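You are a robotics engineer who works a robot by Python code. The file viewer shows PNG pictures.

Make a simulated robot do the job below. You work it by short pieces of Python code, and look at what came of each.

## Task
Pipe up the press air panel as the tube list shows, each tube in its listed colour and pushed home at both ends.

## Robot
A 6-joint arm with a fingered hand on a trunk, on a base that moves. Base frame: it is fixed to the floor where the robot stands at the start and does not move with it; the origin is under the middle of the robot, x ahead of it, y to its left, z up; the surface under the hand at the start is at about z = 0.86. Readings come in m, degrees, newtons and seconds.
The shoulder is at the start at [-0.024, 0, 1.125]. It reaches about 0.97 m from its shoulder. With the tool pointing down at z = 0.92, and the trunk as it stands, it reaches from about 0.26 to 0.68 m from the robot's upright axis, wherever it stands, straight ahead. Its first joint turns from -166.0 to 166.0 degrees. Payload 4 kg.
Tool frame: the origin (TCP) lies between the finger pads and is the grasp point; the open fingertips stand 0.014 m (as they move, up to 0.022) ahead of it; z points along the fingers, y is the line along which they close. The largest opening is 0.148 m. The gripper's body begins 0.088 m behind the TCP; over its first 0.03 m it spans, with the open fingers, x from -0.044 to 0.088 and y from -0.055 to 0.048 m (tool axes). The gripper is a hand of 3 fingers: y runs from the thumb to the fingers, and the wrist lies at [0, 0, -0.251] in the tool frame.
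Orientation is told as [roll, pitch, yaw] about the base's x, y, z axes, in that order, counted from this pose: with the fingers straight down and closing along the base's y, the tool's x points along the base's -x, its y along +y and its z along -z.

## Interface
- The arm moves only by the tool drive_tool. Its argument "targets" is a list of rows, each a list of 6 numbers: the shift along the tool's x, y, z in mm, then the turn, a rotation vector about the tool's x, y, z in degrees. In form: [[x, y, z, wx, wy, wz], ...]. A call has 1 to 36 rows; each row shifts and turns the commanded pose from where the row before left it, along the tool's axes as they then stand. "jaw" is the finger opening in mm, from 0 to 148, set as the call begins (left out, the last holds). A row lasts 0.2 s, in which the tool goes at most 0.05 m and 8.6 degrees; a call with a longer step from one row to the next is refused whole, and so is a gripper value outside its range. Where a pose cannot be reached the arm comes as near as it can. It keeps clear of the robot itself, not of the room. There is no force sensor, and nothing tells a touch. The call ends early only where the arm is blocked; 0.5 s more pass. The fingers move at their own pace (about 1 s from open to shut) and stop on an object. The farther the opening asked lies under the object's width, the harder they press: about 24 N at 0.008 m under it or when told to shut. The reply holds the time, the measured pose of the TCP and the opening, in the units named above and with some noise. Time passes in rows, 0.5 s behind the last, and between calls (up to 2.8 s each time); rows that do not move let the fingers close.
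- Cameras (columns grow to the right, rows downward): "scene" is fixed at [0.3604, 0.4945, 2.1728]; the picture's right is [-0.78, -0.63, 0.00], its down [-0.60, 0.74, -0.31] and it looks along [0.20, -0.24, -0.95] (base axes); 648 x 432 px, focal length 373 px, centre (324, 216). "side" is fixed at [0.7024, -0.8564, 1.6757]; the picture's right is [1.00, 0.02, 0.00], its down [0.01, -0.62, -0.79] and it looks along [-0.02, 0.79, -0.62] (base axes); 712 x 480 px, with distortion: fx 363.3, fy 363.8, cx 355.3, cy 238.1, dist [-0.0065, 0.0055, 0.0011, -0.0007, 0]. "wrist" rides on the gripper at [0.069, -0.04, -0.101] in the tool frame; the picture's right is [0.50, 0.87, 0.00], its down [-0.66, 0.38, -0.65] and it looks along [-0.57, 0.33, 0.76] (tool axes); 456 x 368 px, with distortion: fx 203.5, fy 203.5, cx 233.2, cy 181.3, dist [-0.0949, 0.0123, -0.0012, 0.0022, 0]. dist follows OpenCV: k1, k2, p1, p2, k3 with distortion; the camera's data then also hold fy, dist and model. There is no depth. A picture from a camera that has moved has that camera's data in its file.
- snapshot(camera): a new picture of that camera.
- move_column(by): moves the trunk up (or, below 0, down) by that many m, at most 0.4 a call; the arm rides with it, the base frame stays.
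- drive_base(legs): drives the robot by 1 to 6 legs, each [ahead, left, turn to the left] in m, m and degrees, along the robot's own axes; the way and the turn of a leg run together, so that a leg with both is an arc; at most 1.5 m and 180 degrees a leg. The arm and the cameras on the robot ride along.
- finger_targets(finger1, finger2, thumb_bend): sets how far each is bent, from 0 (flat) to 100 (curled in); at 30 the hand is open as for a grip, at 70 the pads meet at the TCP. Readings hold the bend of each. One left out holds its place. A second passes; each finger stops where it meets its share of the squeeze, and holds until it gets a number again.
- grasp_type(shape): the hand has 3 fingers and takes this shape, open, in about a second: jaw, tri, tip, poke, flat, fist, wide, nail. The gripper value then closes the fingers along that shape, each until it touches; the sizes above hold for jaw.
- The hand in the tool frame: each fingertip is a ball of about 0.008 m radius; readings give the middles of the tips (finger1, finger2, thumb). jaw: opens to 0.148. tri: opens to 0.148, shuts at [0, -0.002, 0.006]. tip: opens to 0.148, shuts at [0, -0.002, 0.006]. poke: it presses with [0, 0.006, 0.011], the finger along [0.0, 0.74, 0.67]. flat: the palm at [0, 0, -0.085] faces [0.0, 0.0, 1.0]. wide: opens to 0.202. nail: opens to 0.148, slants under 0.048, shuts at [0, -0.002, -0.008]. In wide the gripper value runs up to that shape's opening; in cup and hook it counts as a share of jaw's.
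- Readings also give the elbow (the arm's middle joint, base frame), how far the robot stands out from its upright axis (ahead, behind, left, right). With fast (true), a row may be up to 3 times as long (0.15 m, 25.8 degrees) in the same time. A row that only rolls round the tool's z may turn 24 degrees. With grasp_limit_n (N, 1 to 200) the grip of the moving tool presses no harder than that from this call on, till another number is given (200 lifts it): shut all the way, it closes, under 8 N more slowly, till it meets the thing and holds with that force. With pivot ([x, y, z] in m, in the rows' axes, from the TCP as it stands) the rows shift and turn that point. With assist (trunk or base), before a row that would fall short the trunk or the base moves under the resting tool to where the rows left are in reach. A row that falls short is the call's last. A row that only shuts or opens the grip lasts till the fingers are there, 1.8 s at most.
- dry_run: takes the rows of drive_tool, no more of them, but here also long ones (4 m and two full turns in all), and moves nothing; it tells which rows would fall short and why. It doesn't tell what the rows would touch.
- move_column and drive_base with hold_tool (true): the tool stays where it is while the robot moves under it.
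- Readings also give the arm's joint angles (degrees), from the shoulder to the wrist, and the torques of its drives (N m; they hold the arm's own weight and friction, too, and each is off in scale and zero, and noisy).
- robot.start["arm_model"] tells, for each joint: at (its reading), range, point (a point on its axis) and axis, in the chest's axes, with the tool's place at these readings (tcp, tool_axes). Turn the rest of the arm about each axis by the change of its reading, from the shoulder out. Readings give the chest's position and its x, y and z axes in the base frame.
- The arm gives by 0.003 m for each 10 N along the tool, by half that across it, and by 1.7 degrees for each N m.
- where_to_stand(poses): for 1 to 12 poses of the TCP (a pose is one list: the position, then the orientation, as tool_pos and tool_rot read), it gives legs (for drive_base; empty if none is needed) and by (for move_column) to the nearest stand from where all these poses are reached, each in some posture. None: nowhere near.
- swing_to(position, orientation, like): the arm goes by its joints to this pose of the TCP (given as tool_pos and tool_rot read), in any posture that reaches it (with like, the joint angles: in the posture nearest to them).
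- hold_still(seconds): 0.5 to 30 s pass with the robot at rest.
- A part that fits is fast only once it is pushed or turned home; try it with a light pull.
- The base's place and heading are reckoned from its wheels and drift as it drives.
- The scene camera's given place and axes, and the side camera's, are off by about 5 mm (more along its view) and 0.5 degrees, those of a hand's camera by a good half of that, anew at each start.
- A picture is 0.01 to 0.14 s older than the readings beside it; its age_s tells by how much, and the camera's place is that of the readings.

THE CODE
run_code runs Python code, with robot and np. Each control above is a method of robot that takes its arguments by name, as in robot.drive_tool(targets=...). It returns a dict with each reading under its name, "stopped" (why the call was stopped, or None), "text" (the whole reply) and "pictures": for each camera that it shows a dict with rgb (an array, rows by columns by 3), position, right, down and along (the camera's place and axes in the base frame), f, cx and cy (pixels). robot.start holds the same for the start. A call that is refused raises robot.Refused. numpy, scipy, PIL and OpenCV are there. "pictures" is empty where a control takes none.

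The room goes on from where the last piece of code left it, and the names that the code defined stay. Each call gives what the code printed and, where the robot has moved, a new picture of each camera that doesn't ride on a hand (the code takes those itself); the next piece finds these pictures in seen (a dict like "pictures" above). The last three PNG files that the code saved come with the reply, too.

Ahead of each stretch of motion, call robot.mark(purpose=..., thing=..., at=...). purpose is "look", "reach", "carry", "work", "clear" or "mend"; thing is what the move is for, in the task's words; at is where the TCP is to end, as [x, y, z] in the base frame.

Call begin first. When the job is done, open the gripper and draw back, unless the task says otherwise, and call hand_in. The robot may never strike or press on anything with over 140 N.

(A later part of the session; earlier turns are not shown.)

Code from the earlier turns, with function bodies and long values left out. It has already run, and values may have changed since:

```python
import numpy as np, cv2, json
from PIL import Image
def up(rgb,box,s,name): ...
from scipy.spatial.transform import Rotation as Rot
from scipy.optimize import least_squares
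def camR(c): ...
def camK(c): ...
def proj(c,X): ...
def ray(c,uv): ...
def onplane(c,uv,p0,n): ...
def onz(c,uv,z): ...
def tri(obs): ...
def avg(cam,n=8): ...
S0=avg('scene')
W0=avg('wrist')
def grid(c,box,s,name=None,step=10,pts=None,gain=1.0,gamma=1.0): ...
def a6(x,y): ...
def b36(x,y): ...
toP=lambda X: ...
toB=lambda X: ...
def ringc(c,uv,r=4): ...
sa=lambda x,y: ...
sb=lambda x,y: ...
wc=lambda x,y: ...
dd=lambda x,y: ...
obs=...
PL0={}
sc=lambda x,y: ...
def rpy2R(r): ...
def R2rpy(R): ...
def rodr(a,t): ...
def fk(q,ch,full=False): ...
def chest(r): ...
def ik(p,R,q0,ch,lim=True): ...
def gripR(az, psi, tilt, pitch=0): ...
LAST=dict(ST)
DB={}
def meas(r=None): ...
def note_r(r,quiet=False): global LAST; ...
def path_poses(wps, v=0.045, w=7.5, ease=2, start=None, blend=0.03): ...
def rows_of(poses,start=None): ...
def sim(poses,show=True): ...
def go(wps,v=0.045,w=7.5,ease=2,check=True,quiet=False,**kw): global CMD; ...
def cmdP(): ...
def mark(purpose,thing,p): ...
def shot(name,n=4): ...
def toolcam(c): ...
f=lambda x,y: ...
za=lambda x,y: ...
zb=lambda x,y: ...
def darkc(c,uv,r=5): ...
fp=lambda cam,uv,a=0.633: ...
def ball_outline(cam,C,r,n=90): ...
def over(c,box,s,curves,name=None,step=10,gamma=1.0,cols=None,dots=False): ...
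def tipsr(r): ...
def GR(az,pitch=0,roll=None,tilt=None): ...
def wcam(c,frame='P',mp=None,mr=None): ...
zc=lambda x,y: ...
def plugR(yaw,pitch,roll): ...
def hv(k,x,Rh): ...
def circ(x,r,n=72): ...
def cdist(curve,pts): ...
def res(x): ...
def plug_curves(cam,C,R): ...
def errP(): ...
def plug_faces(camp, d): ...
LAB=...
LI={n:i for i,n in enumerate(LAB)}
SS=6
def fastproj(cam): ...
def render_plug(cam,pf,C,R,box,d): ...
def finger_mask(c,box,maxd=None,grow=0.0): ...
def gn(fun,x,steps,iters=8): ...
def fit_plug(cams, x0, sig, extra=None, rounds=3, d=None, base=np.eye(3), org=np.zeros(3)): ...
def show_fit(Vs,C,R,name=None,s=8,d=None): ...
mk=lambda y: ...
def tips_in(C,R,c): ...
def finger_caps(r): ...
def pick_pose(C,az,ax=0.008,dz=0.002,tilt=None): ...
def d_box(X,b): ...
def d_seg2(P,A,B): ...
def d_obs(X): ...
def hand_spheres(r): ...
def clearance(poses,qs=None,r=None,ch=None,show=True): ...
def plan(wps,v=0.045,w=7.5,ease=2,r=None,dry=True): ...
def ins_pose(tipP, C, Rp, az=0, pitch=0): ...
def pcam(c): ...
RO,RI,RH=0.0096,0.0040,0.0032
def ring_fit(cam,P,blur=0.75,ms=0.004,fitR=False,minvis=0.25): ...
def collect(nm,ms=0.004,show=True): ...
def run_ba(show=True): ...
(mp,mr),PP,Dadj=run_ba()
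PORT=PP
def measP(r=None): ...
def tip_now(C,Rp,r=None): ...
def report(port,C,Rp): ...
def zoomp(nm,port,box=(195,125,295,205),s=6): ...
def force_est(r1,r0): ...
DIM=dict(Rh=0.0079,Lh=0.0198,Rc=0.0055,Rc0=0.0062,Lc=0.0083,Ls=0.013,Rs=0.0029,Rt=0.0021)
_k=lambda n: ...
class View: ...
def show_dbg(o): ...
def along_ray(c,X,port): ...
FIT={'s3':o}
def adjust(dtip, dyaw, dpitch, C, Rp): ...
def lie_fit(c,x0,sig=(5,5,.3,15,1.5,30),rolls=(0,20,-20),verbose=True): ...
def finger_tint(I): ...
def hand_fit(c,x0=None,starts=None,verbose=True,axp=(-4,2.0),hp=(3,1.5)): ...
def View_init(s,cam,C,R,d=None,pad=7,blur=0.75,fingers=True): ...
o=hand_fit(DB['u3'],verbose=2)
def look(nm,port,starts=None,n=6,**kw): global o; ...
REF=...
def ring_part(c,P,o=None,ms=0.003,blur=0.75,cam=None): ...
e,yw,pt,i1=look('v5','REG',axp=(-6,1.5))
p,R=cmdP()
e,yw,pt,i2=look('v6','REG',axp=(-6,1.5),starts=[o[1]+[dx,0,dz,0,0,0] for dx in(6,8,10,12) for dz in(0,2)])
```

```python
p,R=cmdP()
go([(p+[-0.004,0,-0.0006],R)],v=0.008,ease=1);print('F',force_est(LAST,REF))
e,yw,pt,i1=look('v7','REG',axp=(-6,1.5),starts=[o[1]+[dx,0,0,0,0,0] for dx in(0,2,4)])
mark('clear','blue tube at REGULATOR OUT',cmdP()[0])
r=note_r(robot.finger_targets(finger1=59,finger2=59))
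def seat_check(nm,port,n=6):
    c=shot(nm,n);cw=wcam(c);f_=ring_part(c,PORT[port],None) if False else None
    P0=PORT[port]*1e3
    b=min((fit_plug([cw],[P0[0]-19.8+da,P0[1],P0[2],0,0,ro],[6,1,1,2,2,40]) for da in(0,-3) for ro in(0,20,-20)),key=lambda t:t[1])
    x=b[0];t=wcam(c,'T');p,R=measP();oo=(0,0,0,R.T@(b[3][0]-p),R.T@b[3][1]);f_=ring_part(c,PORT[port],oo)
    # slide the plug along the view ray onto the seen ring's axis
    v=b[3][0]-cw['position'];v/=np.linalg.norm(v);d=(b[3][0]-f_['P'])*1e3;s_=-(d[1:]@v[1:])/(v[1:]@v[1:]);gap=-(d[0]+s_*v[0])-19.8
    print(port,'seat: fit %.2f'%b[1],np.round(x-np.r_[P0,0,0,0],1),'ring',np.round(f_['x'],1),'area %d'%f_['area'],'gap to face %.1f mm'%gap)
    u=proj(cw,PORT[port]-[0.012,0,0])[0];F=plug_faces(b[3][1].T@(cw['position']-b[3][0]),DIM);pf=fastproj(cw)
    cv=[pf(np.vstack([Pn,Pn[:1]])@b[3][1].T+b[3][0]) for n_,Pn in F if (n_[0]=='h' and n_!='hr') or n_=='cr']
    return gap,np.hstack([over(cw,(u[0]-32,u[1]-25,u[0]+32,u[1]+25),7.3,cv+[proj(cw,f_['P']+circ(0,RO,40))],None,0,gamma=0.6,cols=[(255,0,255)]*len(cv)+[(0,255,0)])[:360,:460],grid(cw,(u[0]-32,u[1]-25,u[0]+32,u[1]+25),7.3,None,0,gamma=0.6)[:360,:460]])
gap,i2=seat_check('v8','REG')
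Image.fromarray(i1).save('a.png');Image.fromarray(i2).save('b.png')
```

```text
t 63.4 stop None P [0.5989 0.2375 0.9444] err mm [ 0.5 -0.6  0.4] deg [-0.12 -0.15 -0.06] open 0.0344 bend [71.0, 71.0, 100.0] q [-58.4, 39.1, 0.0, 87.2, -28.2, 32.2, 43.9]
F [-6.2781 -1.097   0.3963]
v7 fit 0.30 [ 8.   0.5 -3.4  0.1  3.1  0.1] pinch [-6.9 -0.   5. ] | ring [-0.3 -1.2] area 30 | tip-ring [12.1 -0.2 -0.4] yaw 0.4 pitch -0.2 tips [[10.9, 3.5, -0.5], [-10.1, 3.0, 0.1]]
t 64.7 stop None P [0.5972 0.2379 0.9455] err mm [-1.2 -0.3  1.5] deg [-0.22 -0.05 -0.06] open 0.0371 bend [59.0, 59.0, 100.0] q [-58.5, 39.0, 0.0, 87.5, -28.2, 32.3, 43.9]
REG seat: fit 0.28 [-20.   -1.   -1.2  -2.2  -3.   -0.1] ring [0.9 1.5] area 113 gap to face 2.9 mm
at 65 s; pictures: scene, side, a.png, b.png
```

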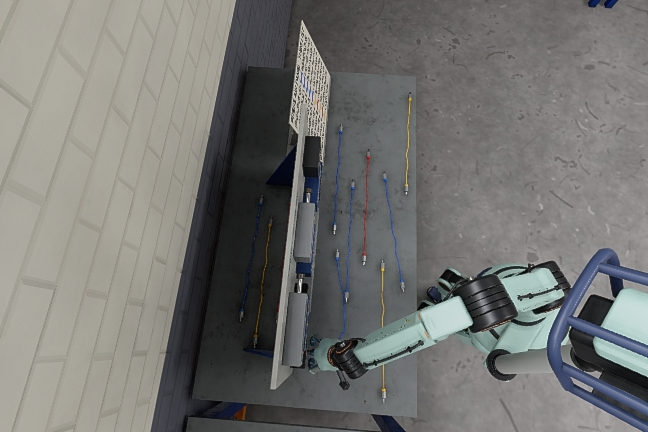

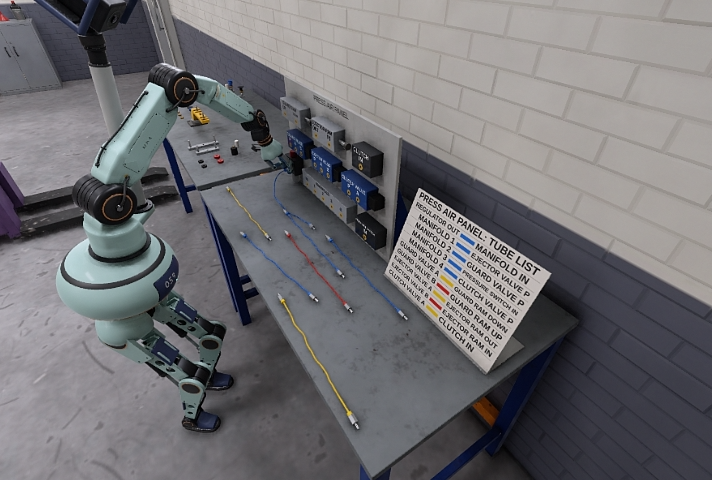

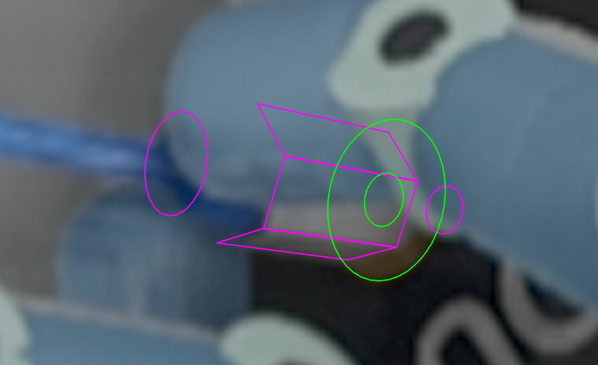

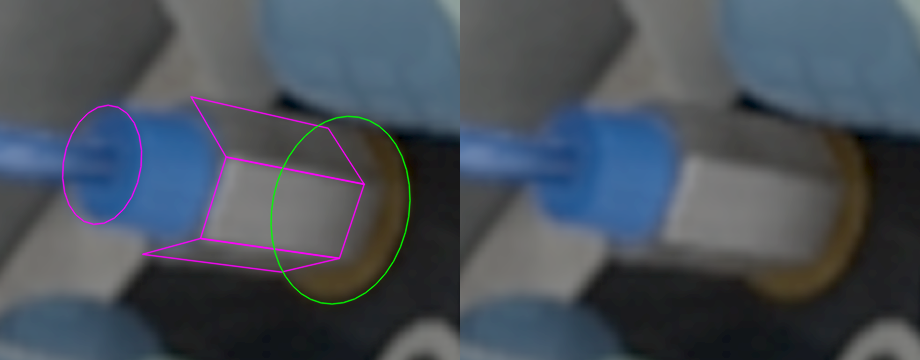

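```python
def render_seat(cam,pf,Pc,C,R,box):
    x0,y0,w,h=box;L=np.zeros((h*SS,w*SS),np.uint8);T=lambda X:np.round(((pf(X)-[x0,y0]+.5)*SS-.5)*16).astype(np.int32)
    cv2.fillPoly(L,[T(Pc+circ(0,RO,48))],LI['sf'],cv2.LINE_8,4);cv2.fillPoly(L,[T(Pc+circ(0,RI,24))],LI['sr'],cv2.LINE_8,4)
    for n,Pn in plug_faces(R.T@(cam['position']-C),dict(DIM,Ls=max(1e-4,(Pc-C)[0]-DIM['Lh']))):cv2.fillPoly(L,[T(Pn@R.T+C)],LI[n],cv2.LINE_8,4)
    idx=((np.arange(h*SS)//SS)[:,None]*w+(np.arange(w*SS)//SS)[None,:])*len(LAB)+L
    return np.bincount(idx.ravel(),minlength=h*w*len(LAB)).reshape(h,w,len(LAB)).astype(np.float32)/SS**2
def seat_fit(c,port,show=True,rolls=(0,20,40),gaps=(0.5,)):
    cw=wcam(c);pf=fastproj(cw);P0=PORT[port]
    def pose(x):
        Pc=P0+[0,x[0]*1e-3,x[1]*1e-3];R=plugR(x[4],x[5],x[3]);return Pc,Pc+R@[-(DIM['Lh']+x[2]*1e-3),0,0],R
    out=[]
    for ro in rolls:
      for g in gaps:
        x=np.array([0,0,g,ro,0,0.])
        for it in range(3):
            Pc,C,R=pose(x);uv=pf(np.vstack([Pc+circ(0,RO,12),C+circ(-0.014,0.008,12)]));lo=np.maximum(np.floor(uv.min(0)).astype(int)-5,0);hi=np.minimum(np.ceil(uv.max(0)).astype(int)+5,[456,368]);box=(lo[0],lo[1],*(hi-lo))
            I=cw['rgb'][lo[1]:hi[1],lo[0]:hi[0]];A=render_seat(cw,pf,Pc,C,R,box);sil=(A[...,0]<0.9).astype(np.uint8);If=I.astype(np.float32)
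            fm=finger_mask(cw,box,None).astype(np.uint8);m=cv2.dilate(cv2.morphologyEx(((cv2.dilate(fm,_k(5))>0)&finger_tint(If)).astype(np.uint8),cv2.MORPH_OPEN,_k(2)),_k(1))|cv2.erode(fm,_k(5))
            use=(cv2.dilate(sil,_k(3))>0)&(m==0)&(cv2.dilate((A[...,LI['tr']]>0).astype(np.uint8),_k(2))==0)
            bg=cv2.inpaint(np.ascontiguousarray(I),cv2.dilate(sil,_k(2))|m,2,cv2.INPAINT_NS).astype(np.float32)
            Wc=np.array([[1/3,1/3,1/3],[.5,.5,-1],[.8,-.8,0]]).T*np.array([1/9.,1/4.,1/6.])
            def fun(x):
                A=cv2.GaussianBlur(render_seat(cw,pf,*pose(x),box),(0,0),0.75);Y=(If-A[...,:1]*bg)[use];M=A[...,1:][use]
                r=(Y-M@np.linalg.solve(M.T@M+1e-2*np.eye(M.shape[1]),M.T@Y+1))@Wc
                return np.r_[(r/np.sqrt(np.sqrt(1+(r*r).sum(1,keepdims=True)/3))).ravel(),x[:2]/1.0,x[4:]*3]
            x,c_,r=gn(fun,x,[.2,.2,.25,2.5,.7,.7])
        out.append((c_/len(r),x))
    c_,x=min(out,key=lambda t:t[0]);Pc,C,R=pose(x)
    if show:print(port,'seat: cost %.2f'%c_,'gap %.1f mm'%x[2],'ring',np.round(x[:2],1),'roll,yaw,pitch',np.round(x[3:],1))
    u=pf((Pc-[0.012,0,0])[None])[0];F=plug_faces(R.T@(cw['position']-C),DIM);hw=np.clip(0.024*203/np.linalg.norm(C-cw['position']),14,40)
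    cv=[pf(np.vstack([Pn,Pn[:1]])@R.T+C) for n_,Pn in F if (n_[0]=='h' and n_!='hr') or n_=='cr']
    bx=(u[0]-hw,u[1]-hw*.8,u[0]+hw,u[1]+hw*.8)
    return x,cv2.resize(over(cw,bx,230/hw,cv+[pf(Pc+circ(0,RO,40))],None,0,gamma=0.6,cols=[(255,0,255)]*len(cv)+[(0,255,0)]),(456,365))
x,i1=seat_fit(DB['v8'],'REG');Image.fromarray(i1).save('a.png')
S1=avg('scene',4);grid(S1,(295,225,415,410),5,'b.png',gamma=0.8)
```

```text
REG seat: cost 0.33 gap 1.4 mm ring [0.9 0.7] roll,yaw,pitch [1.3 0.9 0.4]
at 65 s; pictures: a.png, b.png
```

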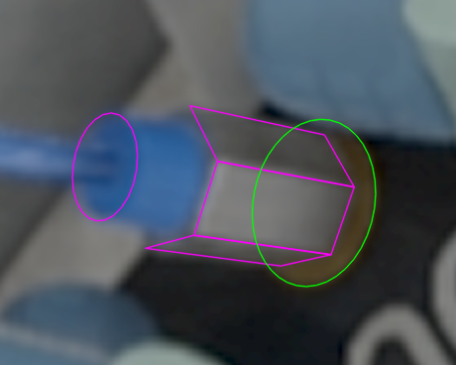

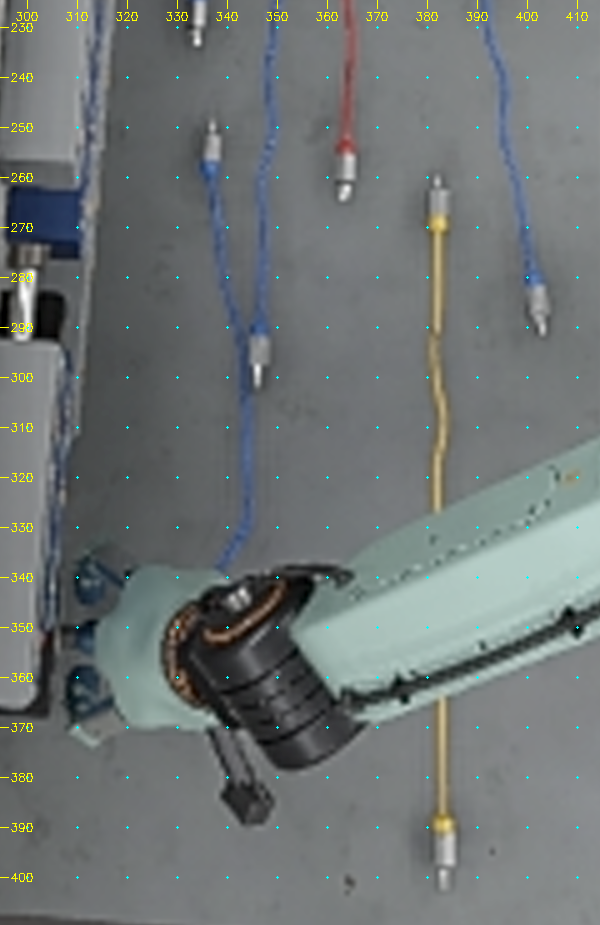

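```python
ZA=0.8678
Sp=pcam(S0);W0p=wcam(W0)
pts=[];uvs=[]
for k,(s_,w_,d_) in obs.items():
    X=[onz(Dadj,d_[0],ZA)]+([onz(W0p,w_[0],ZA)] if w_ else []);pts.append(np.mean(X,0));uvs.append(s_[0])
    PL0[k]=[pts[-1],PL0[k][1]-PL0[k][0]+pts[-1]]
pts=np.array(pts);uvs=np.array(uvs)
def adjc(c,x):
    t=dict(c);t['position']=c['position']+x[:3]*1e-3;Rr=Rot.from_rotvec(np.radians(x[3:])).as_matrix()
    for k in('right','down','along'):t[k]=Rr@c[k]
    return t
s=least_squares(lambda x:np.r_[(proj(adjc(Sp,x),pts)-uvs).ravel()/0.4,x/[5,5,8,.5,.5,.5]],np.zeros(6));Sadj=adjc(Sp,s.x);print(s.x,np.abs(s.fun[:-6]).max()*0.4)
print({k:np.round(v[0][:2],3).tolist() for k,v in PL0.items()})
def scene(n=4):
    c=dict(Sadj);c['rgb']=avg('scene',n)['rgb'];return c
def side(n=4):
    c=dict(Dadj);c['rgb']=avg('side',n)['rgb'];return c
def topview(c,a=(0.26,0.68),b=(-0.55,0.42),z=ZA,res=0.0008,gamma=0.75,marks=()):
    # bench seen from above: panel at the top, +b to the left
    A=np.arange(a[1],a[0],-res);B=np.arange(b[1],b[0],-res);BB,AA=np.meshgrid(B,A)
    X=np.c_[AA.ravel(),BB.ravel(),np.full(AA.size,z)];uv=fastproj(c)(X).astype(np.float32)
    v=X-c['position'];uv[(v@c['along'])<0.55*np.linalg.norm(v,axis=1)]=-10
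    im=cv2.remap(c['rgb'],uv[:,0].reshape(AA.shape),uv[:,1].reshape(AA.shape),cv2.INTER_CUBIC);im=np.ascontiguousarray((255*(im/255.)**gamma).astype(np.uint8))
    st=0.05
    for aa in np.arange(np.ceil(a[0]/st)*st,a[1],st):
        y=int((a[1]-aa)/res);cv2.putText(im,'%.2f'%aa,(2,y+4),0,.4,(255,255,0),1)
        for bb in np.arange(np.ceil(b[0]/st)*st,b[1],st):cv2.circle(im,(int((b[1]-bb)/res),y),1,(0,255,255),-1)
    for bb in np.arange(np.ceil(b[0]/st)*st,b[1],st):cv2.putText(im,'%.2f'%bb,(int((b[1]-bb)/res)-16,im.shape[0]-4),0,.36,(255,255,0),1)
    for m in marks:cv2.drawMarker(im,(int((b[1]-m[1])/res),int((a[1]-m[0])/res)),(255,0,255),cv2.MARKER_CROSS,8,1)
    return im
def colmask(I,col):
    I=I.astype(np.float32);R_,G_,B_=I[...,0],I[...,1],I[...,2]
    if col=='blue':return (B_-G_)>np.maximum(0.30*B_,14)
    if col=='red':return (R_-np.maximum(G_,B_))>np.maximum(0.35*R_,16)
    return ((np.minimum(R_,G_)-B_)>np.maximum(0.28*G_,14))
def find_plug(cw,guess,col,rad=0.02):
    # collar = thickest part of the coloured blob near the guess; returns hex rear centre and azimuth
    m=colmask(cw['rgb'],col).astype(np.uint8);m4=cv2.resize(m.astype(np.float32),None,fx=3,fy=3,interpolation=cv2.INTER_CUBIC)>0.5
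    dt=cv2.distanceTransform(m4.astype(np.uint8),cv2.DIST_L2,5);yy,xx=np.nonzero(m4);uv=np.c_[(xx+.5)/3-.5,(yy+.5)/3-.5]
    X=onz(cw,uv,ZA);ok=(np.linalg.norm(X[:,:2]-guess[:2],axis=1)<rad)&(ray(cw,uv)[:,2]<-0.05)
    th=dt[yy,xx]*np.linalg.norm(X-cw['position'],axis=1)*ok;sel=th>0.9*th.max();Cc=X[sel].mean(0)
    Xt=onz(cw,uv,ZA-0.001);d=np.linalg.norm(Xt[:,:2]-Cc[:2],axis=1);t=(d>0.011)&(d<0.022)&(ray(cw,uv)[:,2]<-0.05)
    v=Cc-Xt[t].mean(0);az=np.degrees(np.arctan2(v[1],v[0]));e=np.array([np.cos(np.radians(az)),np.sin(np.radians(az)),0])
    return Cc+0.0042*e,az
for nm,g in(('h2',[0.56,0.33]),('m1',[0.57,0.29]),('t1',[0.56,0.285]),('g4',[0.56,0.33])):print(find_plug(wcam(DB[nm]),np.array(g),'blue'))
S1=scene();Image.fromarray(topview(S1)).save('a.png')
```

```text
[ 0.224  -1.282   1.6486 -0.1103 -0.1044 -0.0838] 0.7596083307386152
{'Y1R': [0.303, -0.764], 'Y1L': [0.313, -0.38], 'B1R': [0.393, -0.396], 'B1L': [0.326, -0.017], 'Y2R': [0.393, -0.049], 'Y2L': [0.379, 0.338], 'R1R': [0.462, -0.485], 'R1L': [0.461, -0.098], 'B2R': [0.516, -0.351], 'B2L': [0.517, 0.034], 'B3R': [0.577, -0.59], 'B3L': [0.574, -0.206], 'B4R': [0.554, -0.054], 'B4L': [0.559, 0.328]}
(array([0.5572, 0.3339, 0.8678]), np.float64(101.5030723184136))
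(array([0.5755, 0.2966, 0.8678]), np.float64(66.94916908173205))
(array([0.5649, 0.2907, 0.8678]), np.float64(59.34938421151655))
(array([0.5612, 0.3356, 0.8678]), np.float64(97.75989242216781))
at 65 s; pictures: a.png
```

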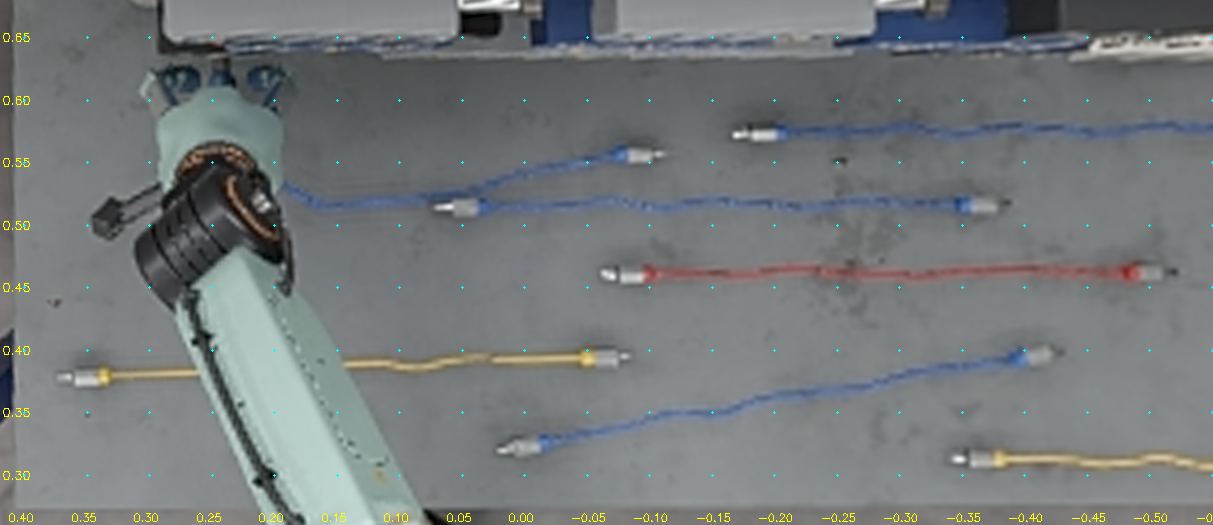

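```python
AX,DZ=-0.0023,0.0003
def pickP(C,az,h=0.0,tilt=None):
    p,R=pick_pose([C[0],C[1],ZA+0.0002],az,ax=AX,dz=DZ,tilt=tilt);return p+[0,0,h],R
def see_plug(nm,guess,col,rad=0.02,n=4):
    c=shot(nm,n);cw=wcam(c);Cg,az=find_plug(cw,np.array(guess),col,rad)
    b=min((fit_plug([cw],np.r_[Cg[:2]*1e3,ZA*1e3,az+da,0,ro],(4,4,.3,25,1.5,40)) for da in(0,-10,10) for ro in(0,30)),key=lambda t:t[1])
    x=b[0];C,R=b[3];C=onz(cw,proj(cw,C)[0],ZA)
    print(nm,'lie',np.round(x,1),'cost %.2f'%b[1],'coarse',np.round(Cg[:2]*1e3,1),round(az),'tips',tips_in(C,plugR(x[3],0,0),c)[:2].tolist())
    return C,x[3],show_fit(b[2],*b[3])
C=np.array([0.5565,-0.083,ZA]);ph,Rh=pickP(C,-76,0.022)
p,R=cmdP()
wps=[(p+[-0.03,0,0.03],R),(np.array([0.54,0.06,0.975]),GR(-40)),(ph+[-0.004,0.01,0.03],Rh),(ph,Rh)];v=[0.03,0.045,0.045,0.02]
mark('reach','blue tube, second plug',pickP(C,-80)[0])
if plan(wps,v):
    go(wps,v)
    C,az,i1=see_plug('a2h',C,'blue');Image.fromarray(np.hstack([i1,grid(DB['a2h'],(0,0,456,368),419/368,None,0)[:419]])).save('a.png')
```

```text
n 16 maxerr 0.0 qmin [-59.  27.   0.  88. -46.  32.  44.] qmax [-37.  40.   0. 105. -28.  45. 111.] dq [2. 3. 0. 4. 4. 2. 9.]
clear mm: {'finger-reg': (15, 0), 'finger-knob': (27, 0), 'hand-mid': (29, 0), 'finger-man': (22, 15), 'hand-man': (5, 15), 'finger-table': (24, 15)}
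t 68.3 stop None P [ 0.5514 -0.071   0.8929] err mm [-1.9 -0.6  1. ] deg [ 0.02 -0.1  -0.2 ] open 0.0371 bend [59.0, 59.0, 100.0] q [-36.7, 39.6, 0.0, 94.2, -44.5, 43.6, 111.8]
a2h lie [556.3 -81.4 867.7 -87.4   2.  -18.3] cost 0.32 coarse [557.8 -82. ] -74 tips [[-0.0, 22.2, 25.7], [8.9, -26.4, 26.0]]
Traceback (most recent call last):
  File "code61", line 17, in <module>
    C,az,i1=see_plug('a2h',C,'blue');Image.fromarray(np.hstack([i1,grid(DB['a2h'],(0,0,456,368),419/368,None,0)[:419]])).save('a.png')
                                                     ~~~~~~~~~^^^^^^^^^^^^^^^^^^^^^^^^^^^^^^^^^^^^^^^^^^^^^^^^^^^^^^^^^
ValueError: all the input array dimensions except for the concatenation axis must match exactly, but along dimension 0, the array at index 0 has size 419 and the array at index 1 has size 418
at 68 s; pictures: scene, side
```

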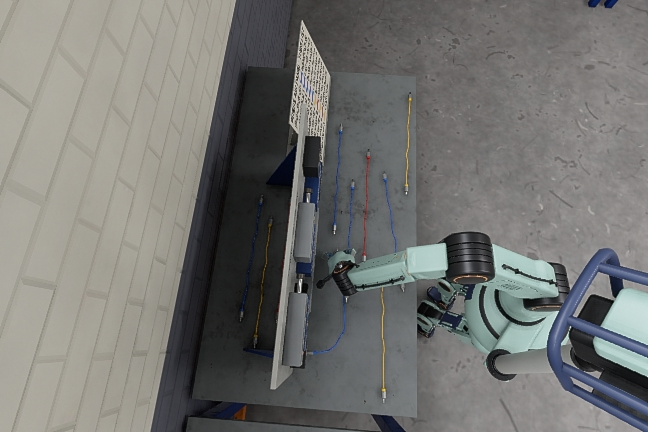

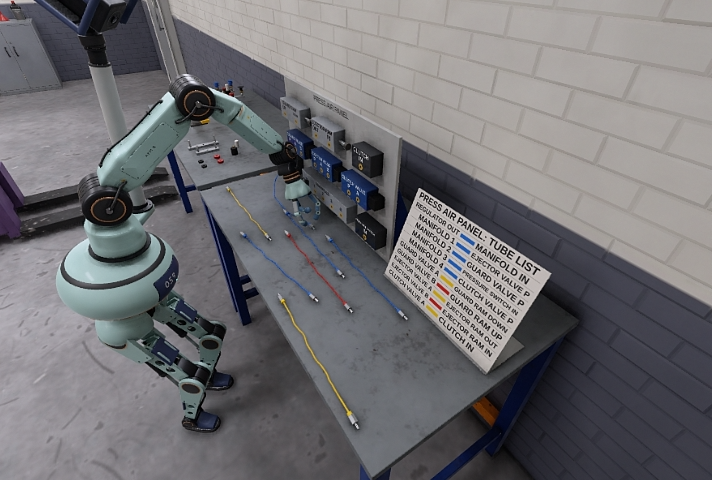

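```python
def hs(ims,name='a.png',H=380):
    im=np.hstack([cv2.resize(i,(max(1,int(i.shape[1]*H/i.shape[0])),H),interpolation=cv2.INTER_AREA) for i in ims]);Image.fromarray(im).save(name)
note_r(robot.finger_targets(finger1=62,finger2=62),True)
p1,R1=pickP(C,-76,0.0015);p2,R2=pickP(C+[-0.018,0,0],-80,0.0015);p3,R3=pickP(C+[-0.0125,0,0],-80,0.0)
wps=[(p1+[0.001,0,0],R1),(p2,R2),(p3,R3)];v=[0.012,0.008,0.006]
if plan(wps,v,ease=1):
    go(wps,v,ease=1)
    C,az,i1=see_plug('a2d',C+[-0.012,0,0],'blue');hs([i1,grid(DB['a2d'],(100,60,400,300),2,None,0)])
```

```text
n 6 maxerr 0.0 qmin [-37.  41.   0.  94. -46.  43. 112.] qmax [-37.  42.   0.  95. -45.  43. 118.] dq [0. 1. 0. 1. 1. 1. 2.]
clear mm: {'finger-table': (1, 5), 'finger-man': (24, 0), 'hand-man': (5, 0)}
t 70.8 stop None P [ 0.5404 -0.0703  0.8716] err mm [-1.1 -1.8  1.7] deg [ 0.02 -0.1  -0.2 ] open 0.0359 bend [62.0, 62.0, 99.0] q [-36.8, 41.5, 0.0, 95.0, -45.6, 43.3, 117.6]
a2d lie [544.9 -84.2 867.7 -76.6   1.5  35.8] cost 0.20 coarse [546.4 -84.1] -62 tips [[-0.2, 17.5, 4.0], [-3.4, -21.7, 3.4]]
at 71 s; pictures: scene, side, a.png
```

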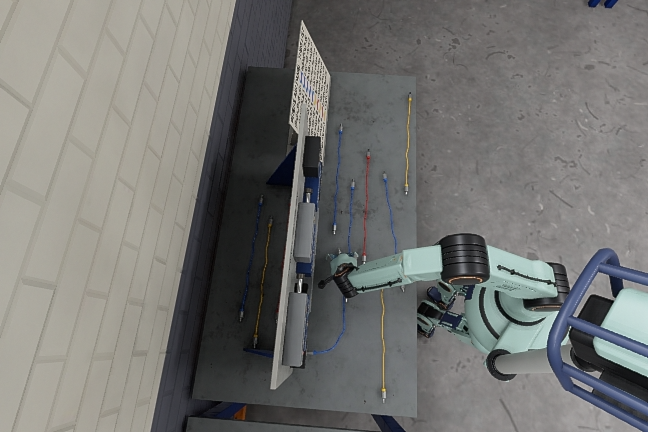

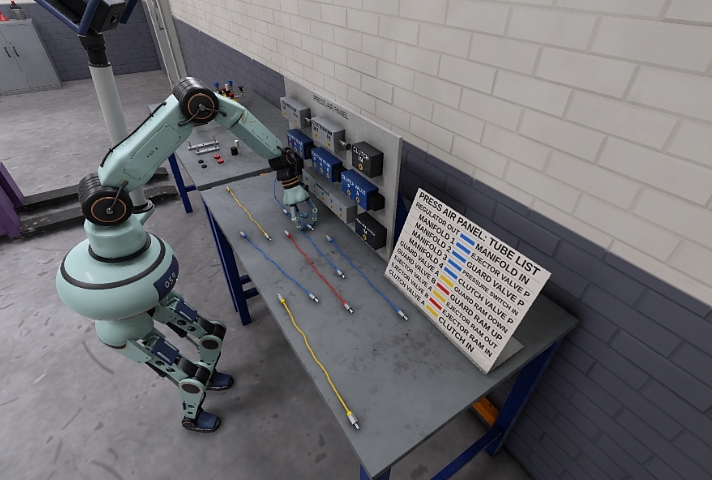

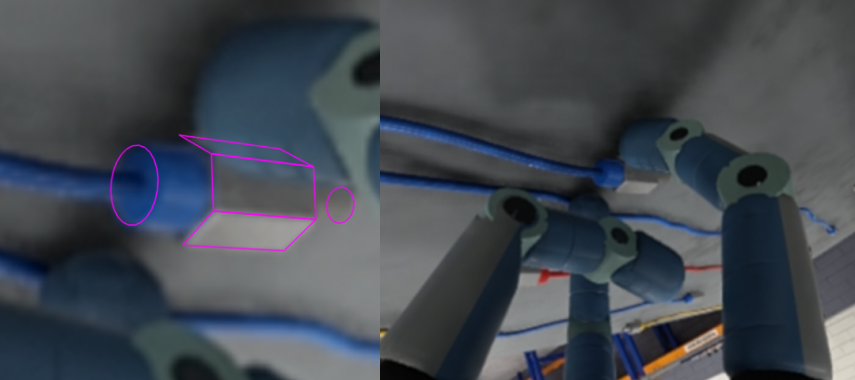

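```python
def trim_pinch(nm,C,az,maxyaw=12):
    # small correction from what the last picture shows, relative to the hand as it stands
    pm,Rm=measP();pt,Rt=pickP(C,az);p,R=cmdP();d=pt-pm;d[2]=0.5*d[2]+0.5*(pt[2]-p[2])
    ang=np.degrees(Rot.from_matrix(Rt@R.T).magnitude());print('trim mm',np.round(d*1e3,1),'deg %.1f'%ang)
    if np.linalg.norm(d)>0.0016 or ang>2.5: go([(p+d,Rt)],v=0.006,w=5,ease=1,quiet=True)
def pinch():
    r=note_r(robot.finger_targets(finger1=85,finger2=85),True);t=np.array(r['fingertips'][:2])*1e3;print('pinch',np.round(t,1).tolist(),r['bend']);return t
def fit_held(nm,roll,n=6,verbose=1):
    global o
    c=shot(nm,n);o=hand_fit(c,starts=[[ax,0,-3.3,0,pt,roll+ro] for ax in(4.5,6.5) for pt in(0,4) for ro in(-10,0,10)],verbose=verbose,axp=(-5.5,1.5),hp=(3.6,1.2));FIT[nm]=o;return o
trim_pinch('a2d',C,az);t=pinch();ROLL0=36
o=fit_held('a2p',ROLL0);i1=show_fit(*o[2:])
pi_,Ri=ins_pose(PORT['M_IN']-[0.007,0,0],o[3],o[4]);p,R=cmdP()
e0=np.array([-0.001,-0.0004,0.0006])
wps=[(p+[-0.006,0.004,0.022],R),(np.array([0.525,0.0,0.93]),GR(-42)),(pi_-e0-[0.022,0,0],Ri),(pi_-e0,Ri)];v=[0.016,0.035,0.035,0.012]
mark('carry','blue tube, second plug to MANIFOLD IN',pi_)
if 9<(t[0,0]-t[1,0])/2<12.5 and plan(wps,v):
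    go(wps,v);e,yw,pt,i2=look('a2i','M_IN',starts=[o[1]+[dx,0,0,0,dp,dr] for dx in(-1,1) for dp in(-2,2) for dr in(-8,8)],axp=(-5.5,1.5),hp=(3.6,1.2));REF=LAST
    hs([i1,i2])
```

```text
trim mm [ 1.5 -1.1 -0.8] deg 3.4
pinch [[5.4, -4.6, -2.5], [-13.0, 7.3, 2.9]] [74.0, 67.0, 100.0]
0.089 [ 5.5 -0.9 -2.5 -0.1  5.3 16.7] tip [39.3 -1.   0.6] pinch at [-6.  -1.8  3.9]
0.09 [ 5.3 -0.9 -2.6 -0.6  5.6 18.4] tip [39.2 -1.2  0.7] pinch at [-5.8 -1.8  4. ]
0.091 [ 5.2 -1.1 -2.7 -0.4  5.2 14.1] tip [39.1 -1.3  0.3] pinch at [-5.7 -1.9  3.9]
n 16 maxerr 0.0 qmin [-43.  28.   0.  96. -54.  23.  21.] qmax [-37.  41.   0. 111. -17.  42. 115.] dq [ 1.  2.  0.  3.  8.  3. 14.]
clear mm: {'finger-table': (4, 0), 'hand-man': (16, 0), 'finger-man': (26, 15)}
t 77.5 stop None P [0.5837 0.0789 0.9443] err mm [-1.4 -1.5 -0.3] deg [-0.01 -0.06 -0.19] open 0.0323 bend [73.0, 73.0, 100.0] q [-42.6, 31.2, 0.0, 99.0, -17.9, 25.5, 22.1]
a2i fit 0.29 [ 2.4  0.5 -3.6 -1.5 -6.8 36.3] pinch [-6.5 -1.   4. ] | ring [-0.4  0.2] area 1 | tip-ring [-10.1  -0.6  -8.8] yaw -1.6 pitch -12.0 tips [[5.2, -0.3, -0.5], [-10.2, -2.9, -1.0]]
at 77 s; pictures: scene, side, a.png
```

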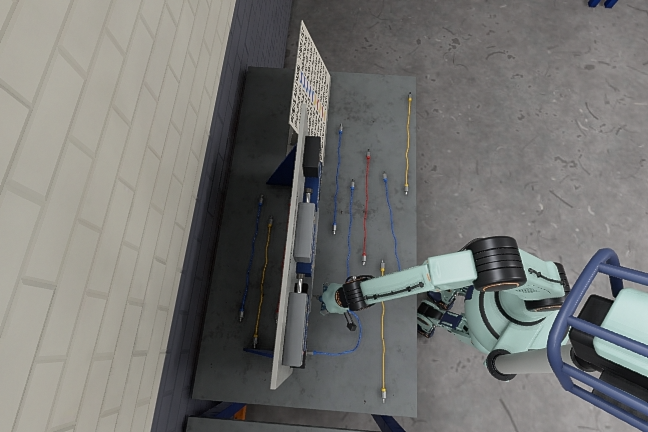

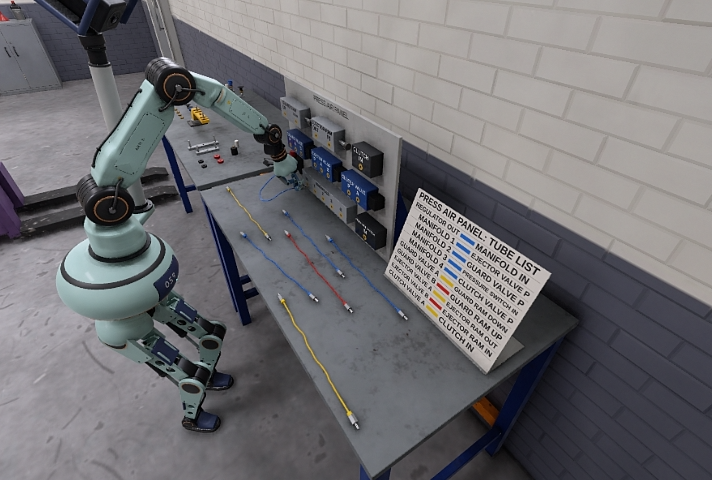

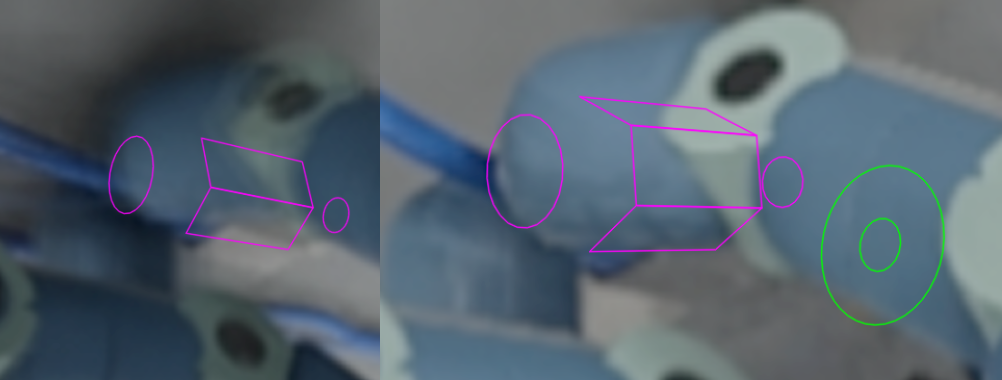

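```python
c=shot('a2j',8)
grid(c,(190,130,310,230),8,'a.png',10,gamma=0.6)
grid(c,(0,0,456,368),2,'b.png',0)
print(LAST['fingertips'])
```

```text
[[0.0052, -0.0003, -0.0005], [-0.0102, -0.0029, -0.001], [-0.0002, 0.0279, -0.0389]]
at 77 s; pictures: a.png, b.png
```

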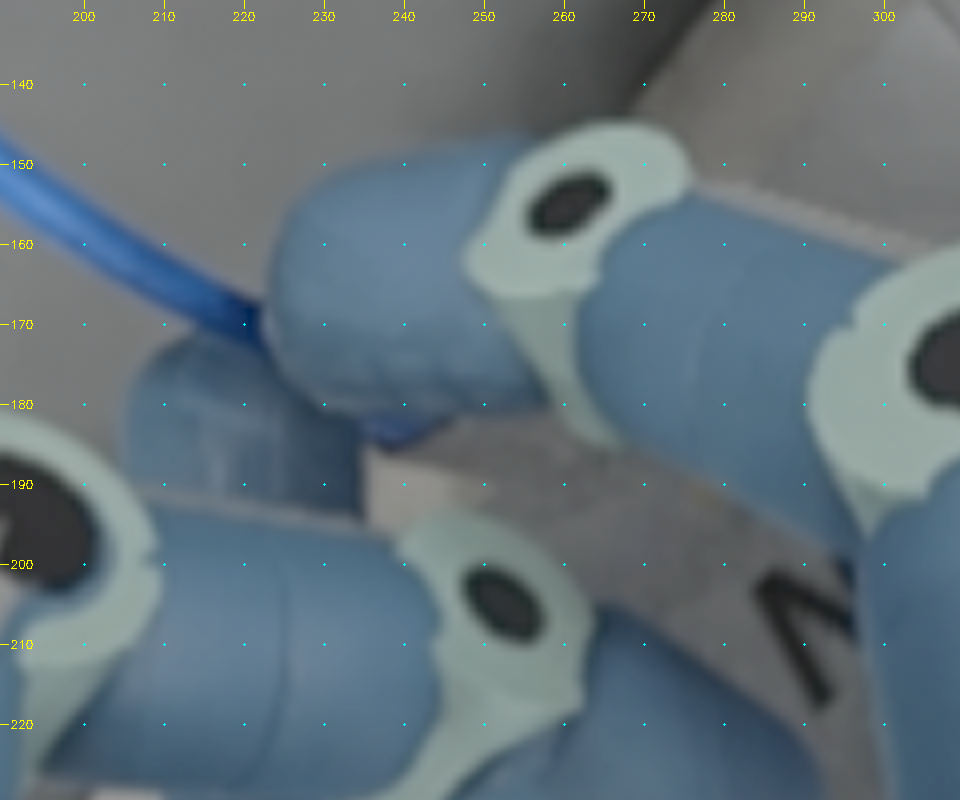

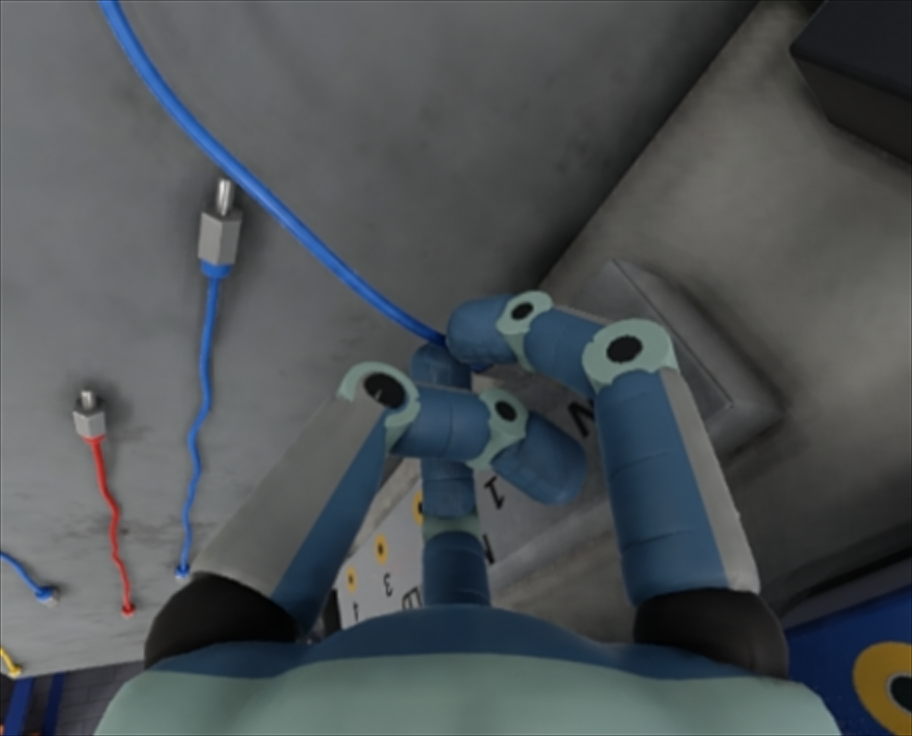

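```python
def shot(name,n=4):
    prev=robot.snapshot(camera='wrist')['pictures']['wrist']['rgb'].astype(np.float32)
    for i in range(12):
        cur=robot.snapshot(camera='wrist')['pictures']['wrist']['rgb'].astype(np.float32)
        d=np.abs(cv2.GaussianBlur(cur-prev,(0,0),1.0))[120:215,190:310].max();prev=cur
        if d<6:break
    c=avg('wrist',n);c['r']=LAST;DB[name]=c;return c
p,R=cmdP();Rd=GR(-42);pd_=np.array([0.549,0.0,0.8712])-Rd@np.array([-0.0025,-0.0016,-0.0007])
wps=[(p+[-0.022,-0.012,-0.003],GR(-8)),(pd_+[0,0.004,0.022],Rd),(pd_,Rd)];v=[0.025,0.03,0.012]
mark('mend','blue tube: set the second plug down to grip anew',pd_)
if plan(wps,v):
    go(wps,v)
    note_r(robot.finger_targets(finger1=60,finger2=60),True)
    C,az,i1=see_plug('a2k',[0.553,-0.008],'blue',0.03);hs([i1,grid(DB['a2k'],(100,60,400,300),2,None,0)])
```

```text
n 10 maxerr 0.0 qmin [-44.  29.   0. 100. -61.  19.  26.] qmax [-41.  37.   0. 108. -20.  28. 102.] dq [ 1.  2.  0.  5. 14.  4. 20.]
clear mm: {'finger-table': (2, 9)}
t 79.7 stop None P [ 0.5521 -0.001   0.8722] err mm [ 0.1 -1.7  1. ] deg [-0.13 -0.15 -0.1 ] open 0.0323 bend [74.0, 73.0, 100.0] q [-41.1, 37.1, 0.0, 105.6, -61.4, 26.9, 102.5]
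a2k lie [559.  -15.7 867.5 -52.9  -1.2 -24.1] cost 0.21 coarse [560.  -14.7] -34 tips [[-5.8, 28.8, 4.8], [2.8, -17.8, 5.3]]
at 81 s; pictures: scene, side, a.png
```

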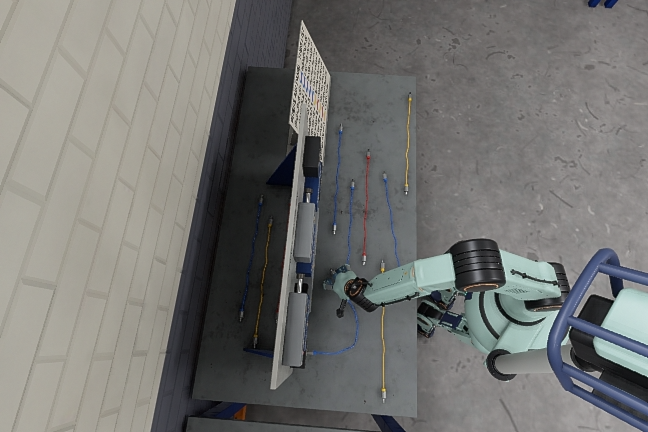

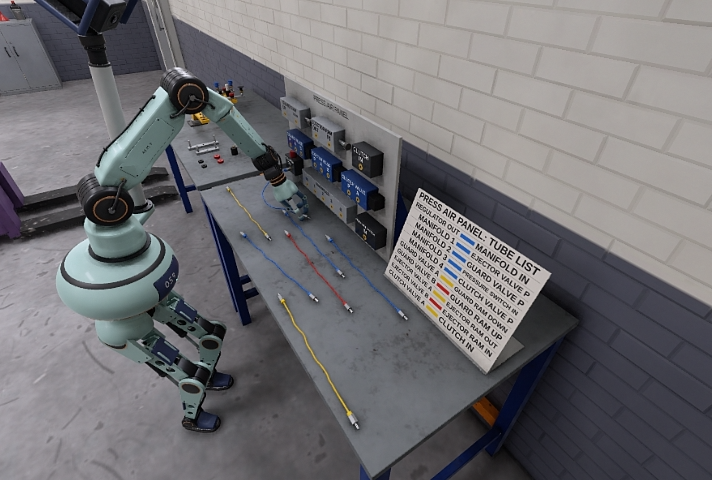

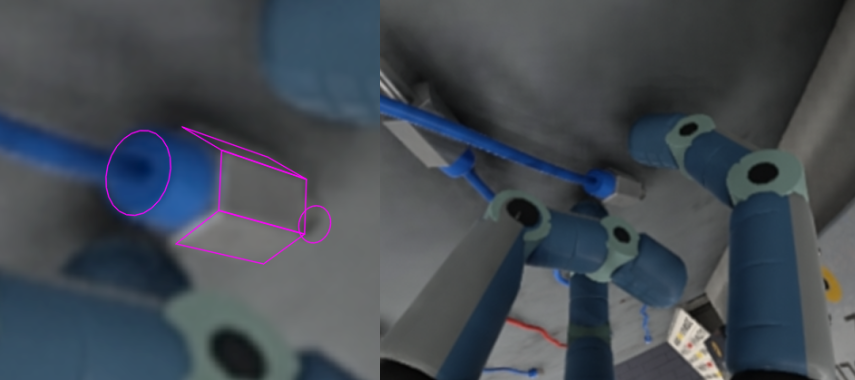

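```python
AX,DZ=-0.0005,0.0005
mark('mend','blue tube, second plug: grip anew',pickP(C,az)[0])
trim_pinch('a2k',C,az)
C,az,i1=see_plug('a2l',C,'blue');trim_pinch('a2l',C,az)
t=pinch();ROLL0=-24
o=fit_held('a2m',ROLL0);i2=show_fit(*o[2:])
hs([i1,i2,grid(DB['a2m'],(205,140,295,205),6,None,0,gamma=0.6)])
```

```text
trim mm [ 0.1 -5.5 -1.7] deg 10.9
a2l lie [557.6 -15.5 867.8 -47.9   0.8  42.1] cost 0.26 coarse [558.4 -15. ] -33 tips [[4.4, 23.1, 2.6], [0.1, -22.6, 1.7]]
trim mm [-0.3 -1.5  0.2] deg 5.0
pinch [[18.7, 12.4, 8.6], [-19.6, 12.3, 8.4]] [62.0, 61.0, 99.0]
0.292 [ 13.6  -3.   -6.6   1.    9.6 -34.3] tip [47.2 -2.4 -0.9] pinch at [-0.2 -0.1  4.7]
0.296 [ 13.7  -3.3  -6.8   0.6   8.7 -33.5] tip [47.3 -2.9 -1.7] pinch at [-0.3  0.1  5. ]
0.314 [ 12.8  -2.7  -6.1   1.9   8.8 -34.2] tip [46.4 -1.6 -0.9] pinch at [0.5 0.  4. ]
at 84 s; pictures: scene, side, a.png
```

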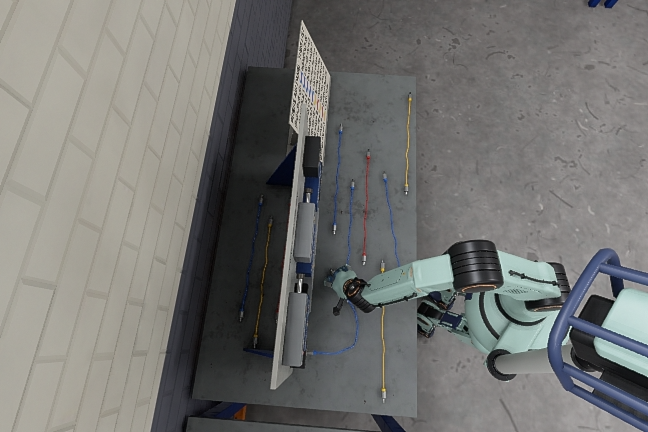

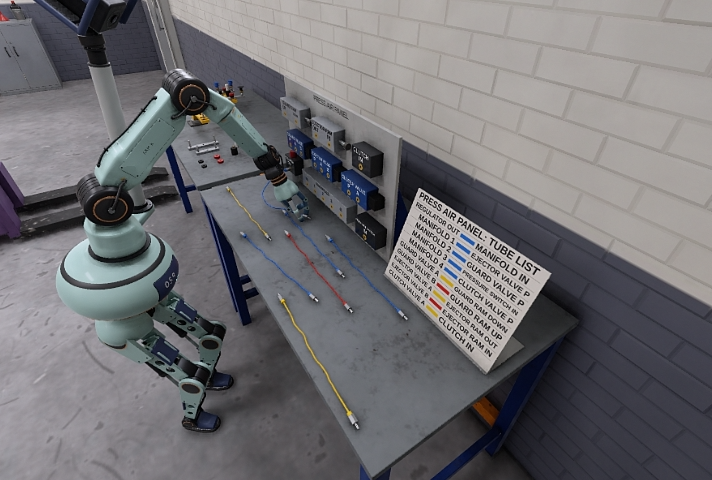

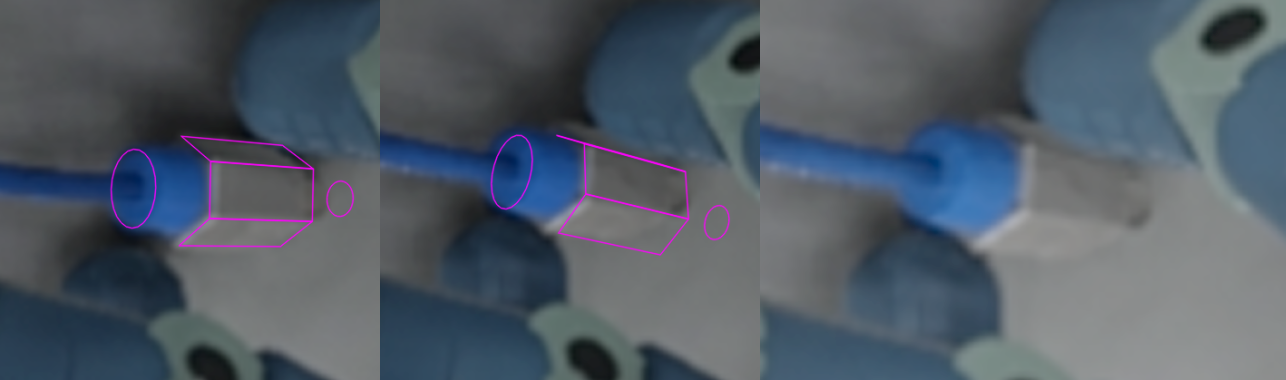

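```python
for ro in(-24,):
    x,c_,Vs,(C,R)=fit_plug([wcam(DB[k]) for k in('a2k','a2l','a2m')],[558.5,-15.6,867.8,-51,0,ro],(4,4,.3,25,1.5,40));print(x,c_)
i1=show_fit(Vs,C,R);print('cmd',cmdP()[0],'meas',measP()[0])
AX,DZ=-0.0005,0.0018
pt,Rt=pickP(C,x[3]);p,R=cmdP();d=pt-measP()[0];d[2]=max(pt[2]-p[2],0.0015);print(d)
go([(p+d,Rt)],v=0.006,w=5,ease=1)
t=pinch()
o=fit_held('a2n',-24);i2=show_fit(*o[2:])
hs([i1],'a.png',300);hs([i2,grid(DB['a2n'],(205,140,295,205),6,None,0,gamma=0.6)],'b.png')
```

```text
[557.7602 -14.8488 868.26   -53.2305  -2.5624 -21.4548] 0.3265100617096241
cmd [ 0.5518 -0.0063  0.8698] meas [ 0.5507 -0.007   0.8729]
[0.0003 0.0011 0.0017]
t 85.3 stop None P [ 0.55   -0.0074  0.8735] err mm [-2.2 -2.2  2.1] deg [-0.18 -0.26  0.13] open 0.0391 bend [61.0, 60.0, 100.0] q [-41.9, 38.6, 0.0, 102.4, -56.2, 32.6, 107.9]
pinch [[7.6, -3.0, -1.2], [-11.1, 7.1, 3.8]] [73.0, 68.0, 100.0]
0.118 [ 5.7 -1.3 -3.7 -0.3 -2.8 -6.9] tip [39.7 -1.5 -5.3] pinch at [-5.5 -0.8  2.7]
0.119 [  6.1  -1.5  -3.7   0.9  -2.5 -10.7] tip [40.  -1.  -5.1] pinch at [-5.9 -0.7  2.7]
0.119 [ 5.7 -1.3 -3.6  0.3 -3.  -6.6] tip [39.6 -1.1 -5.4] pinch at [-5.5 -0.7  2.7]
at 87 s; pictures: scene, side, a.png, b.png
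```

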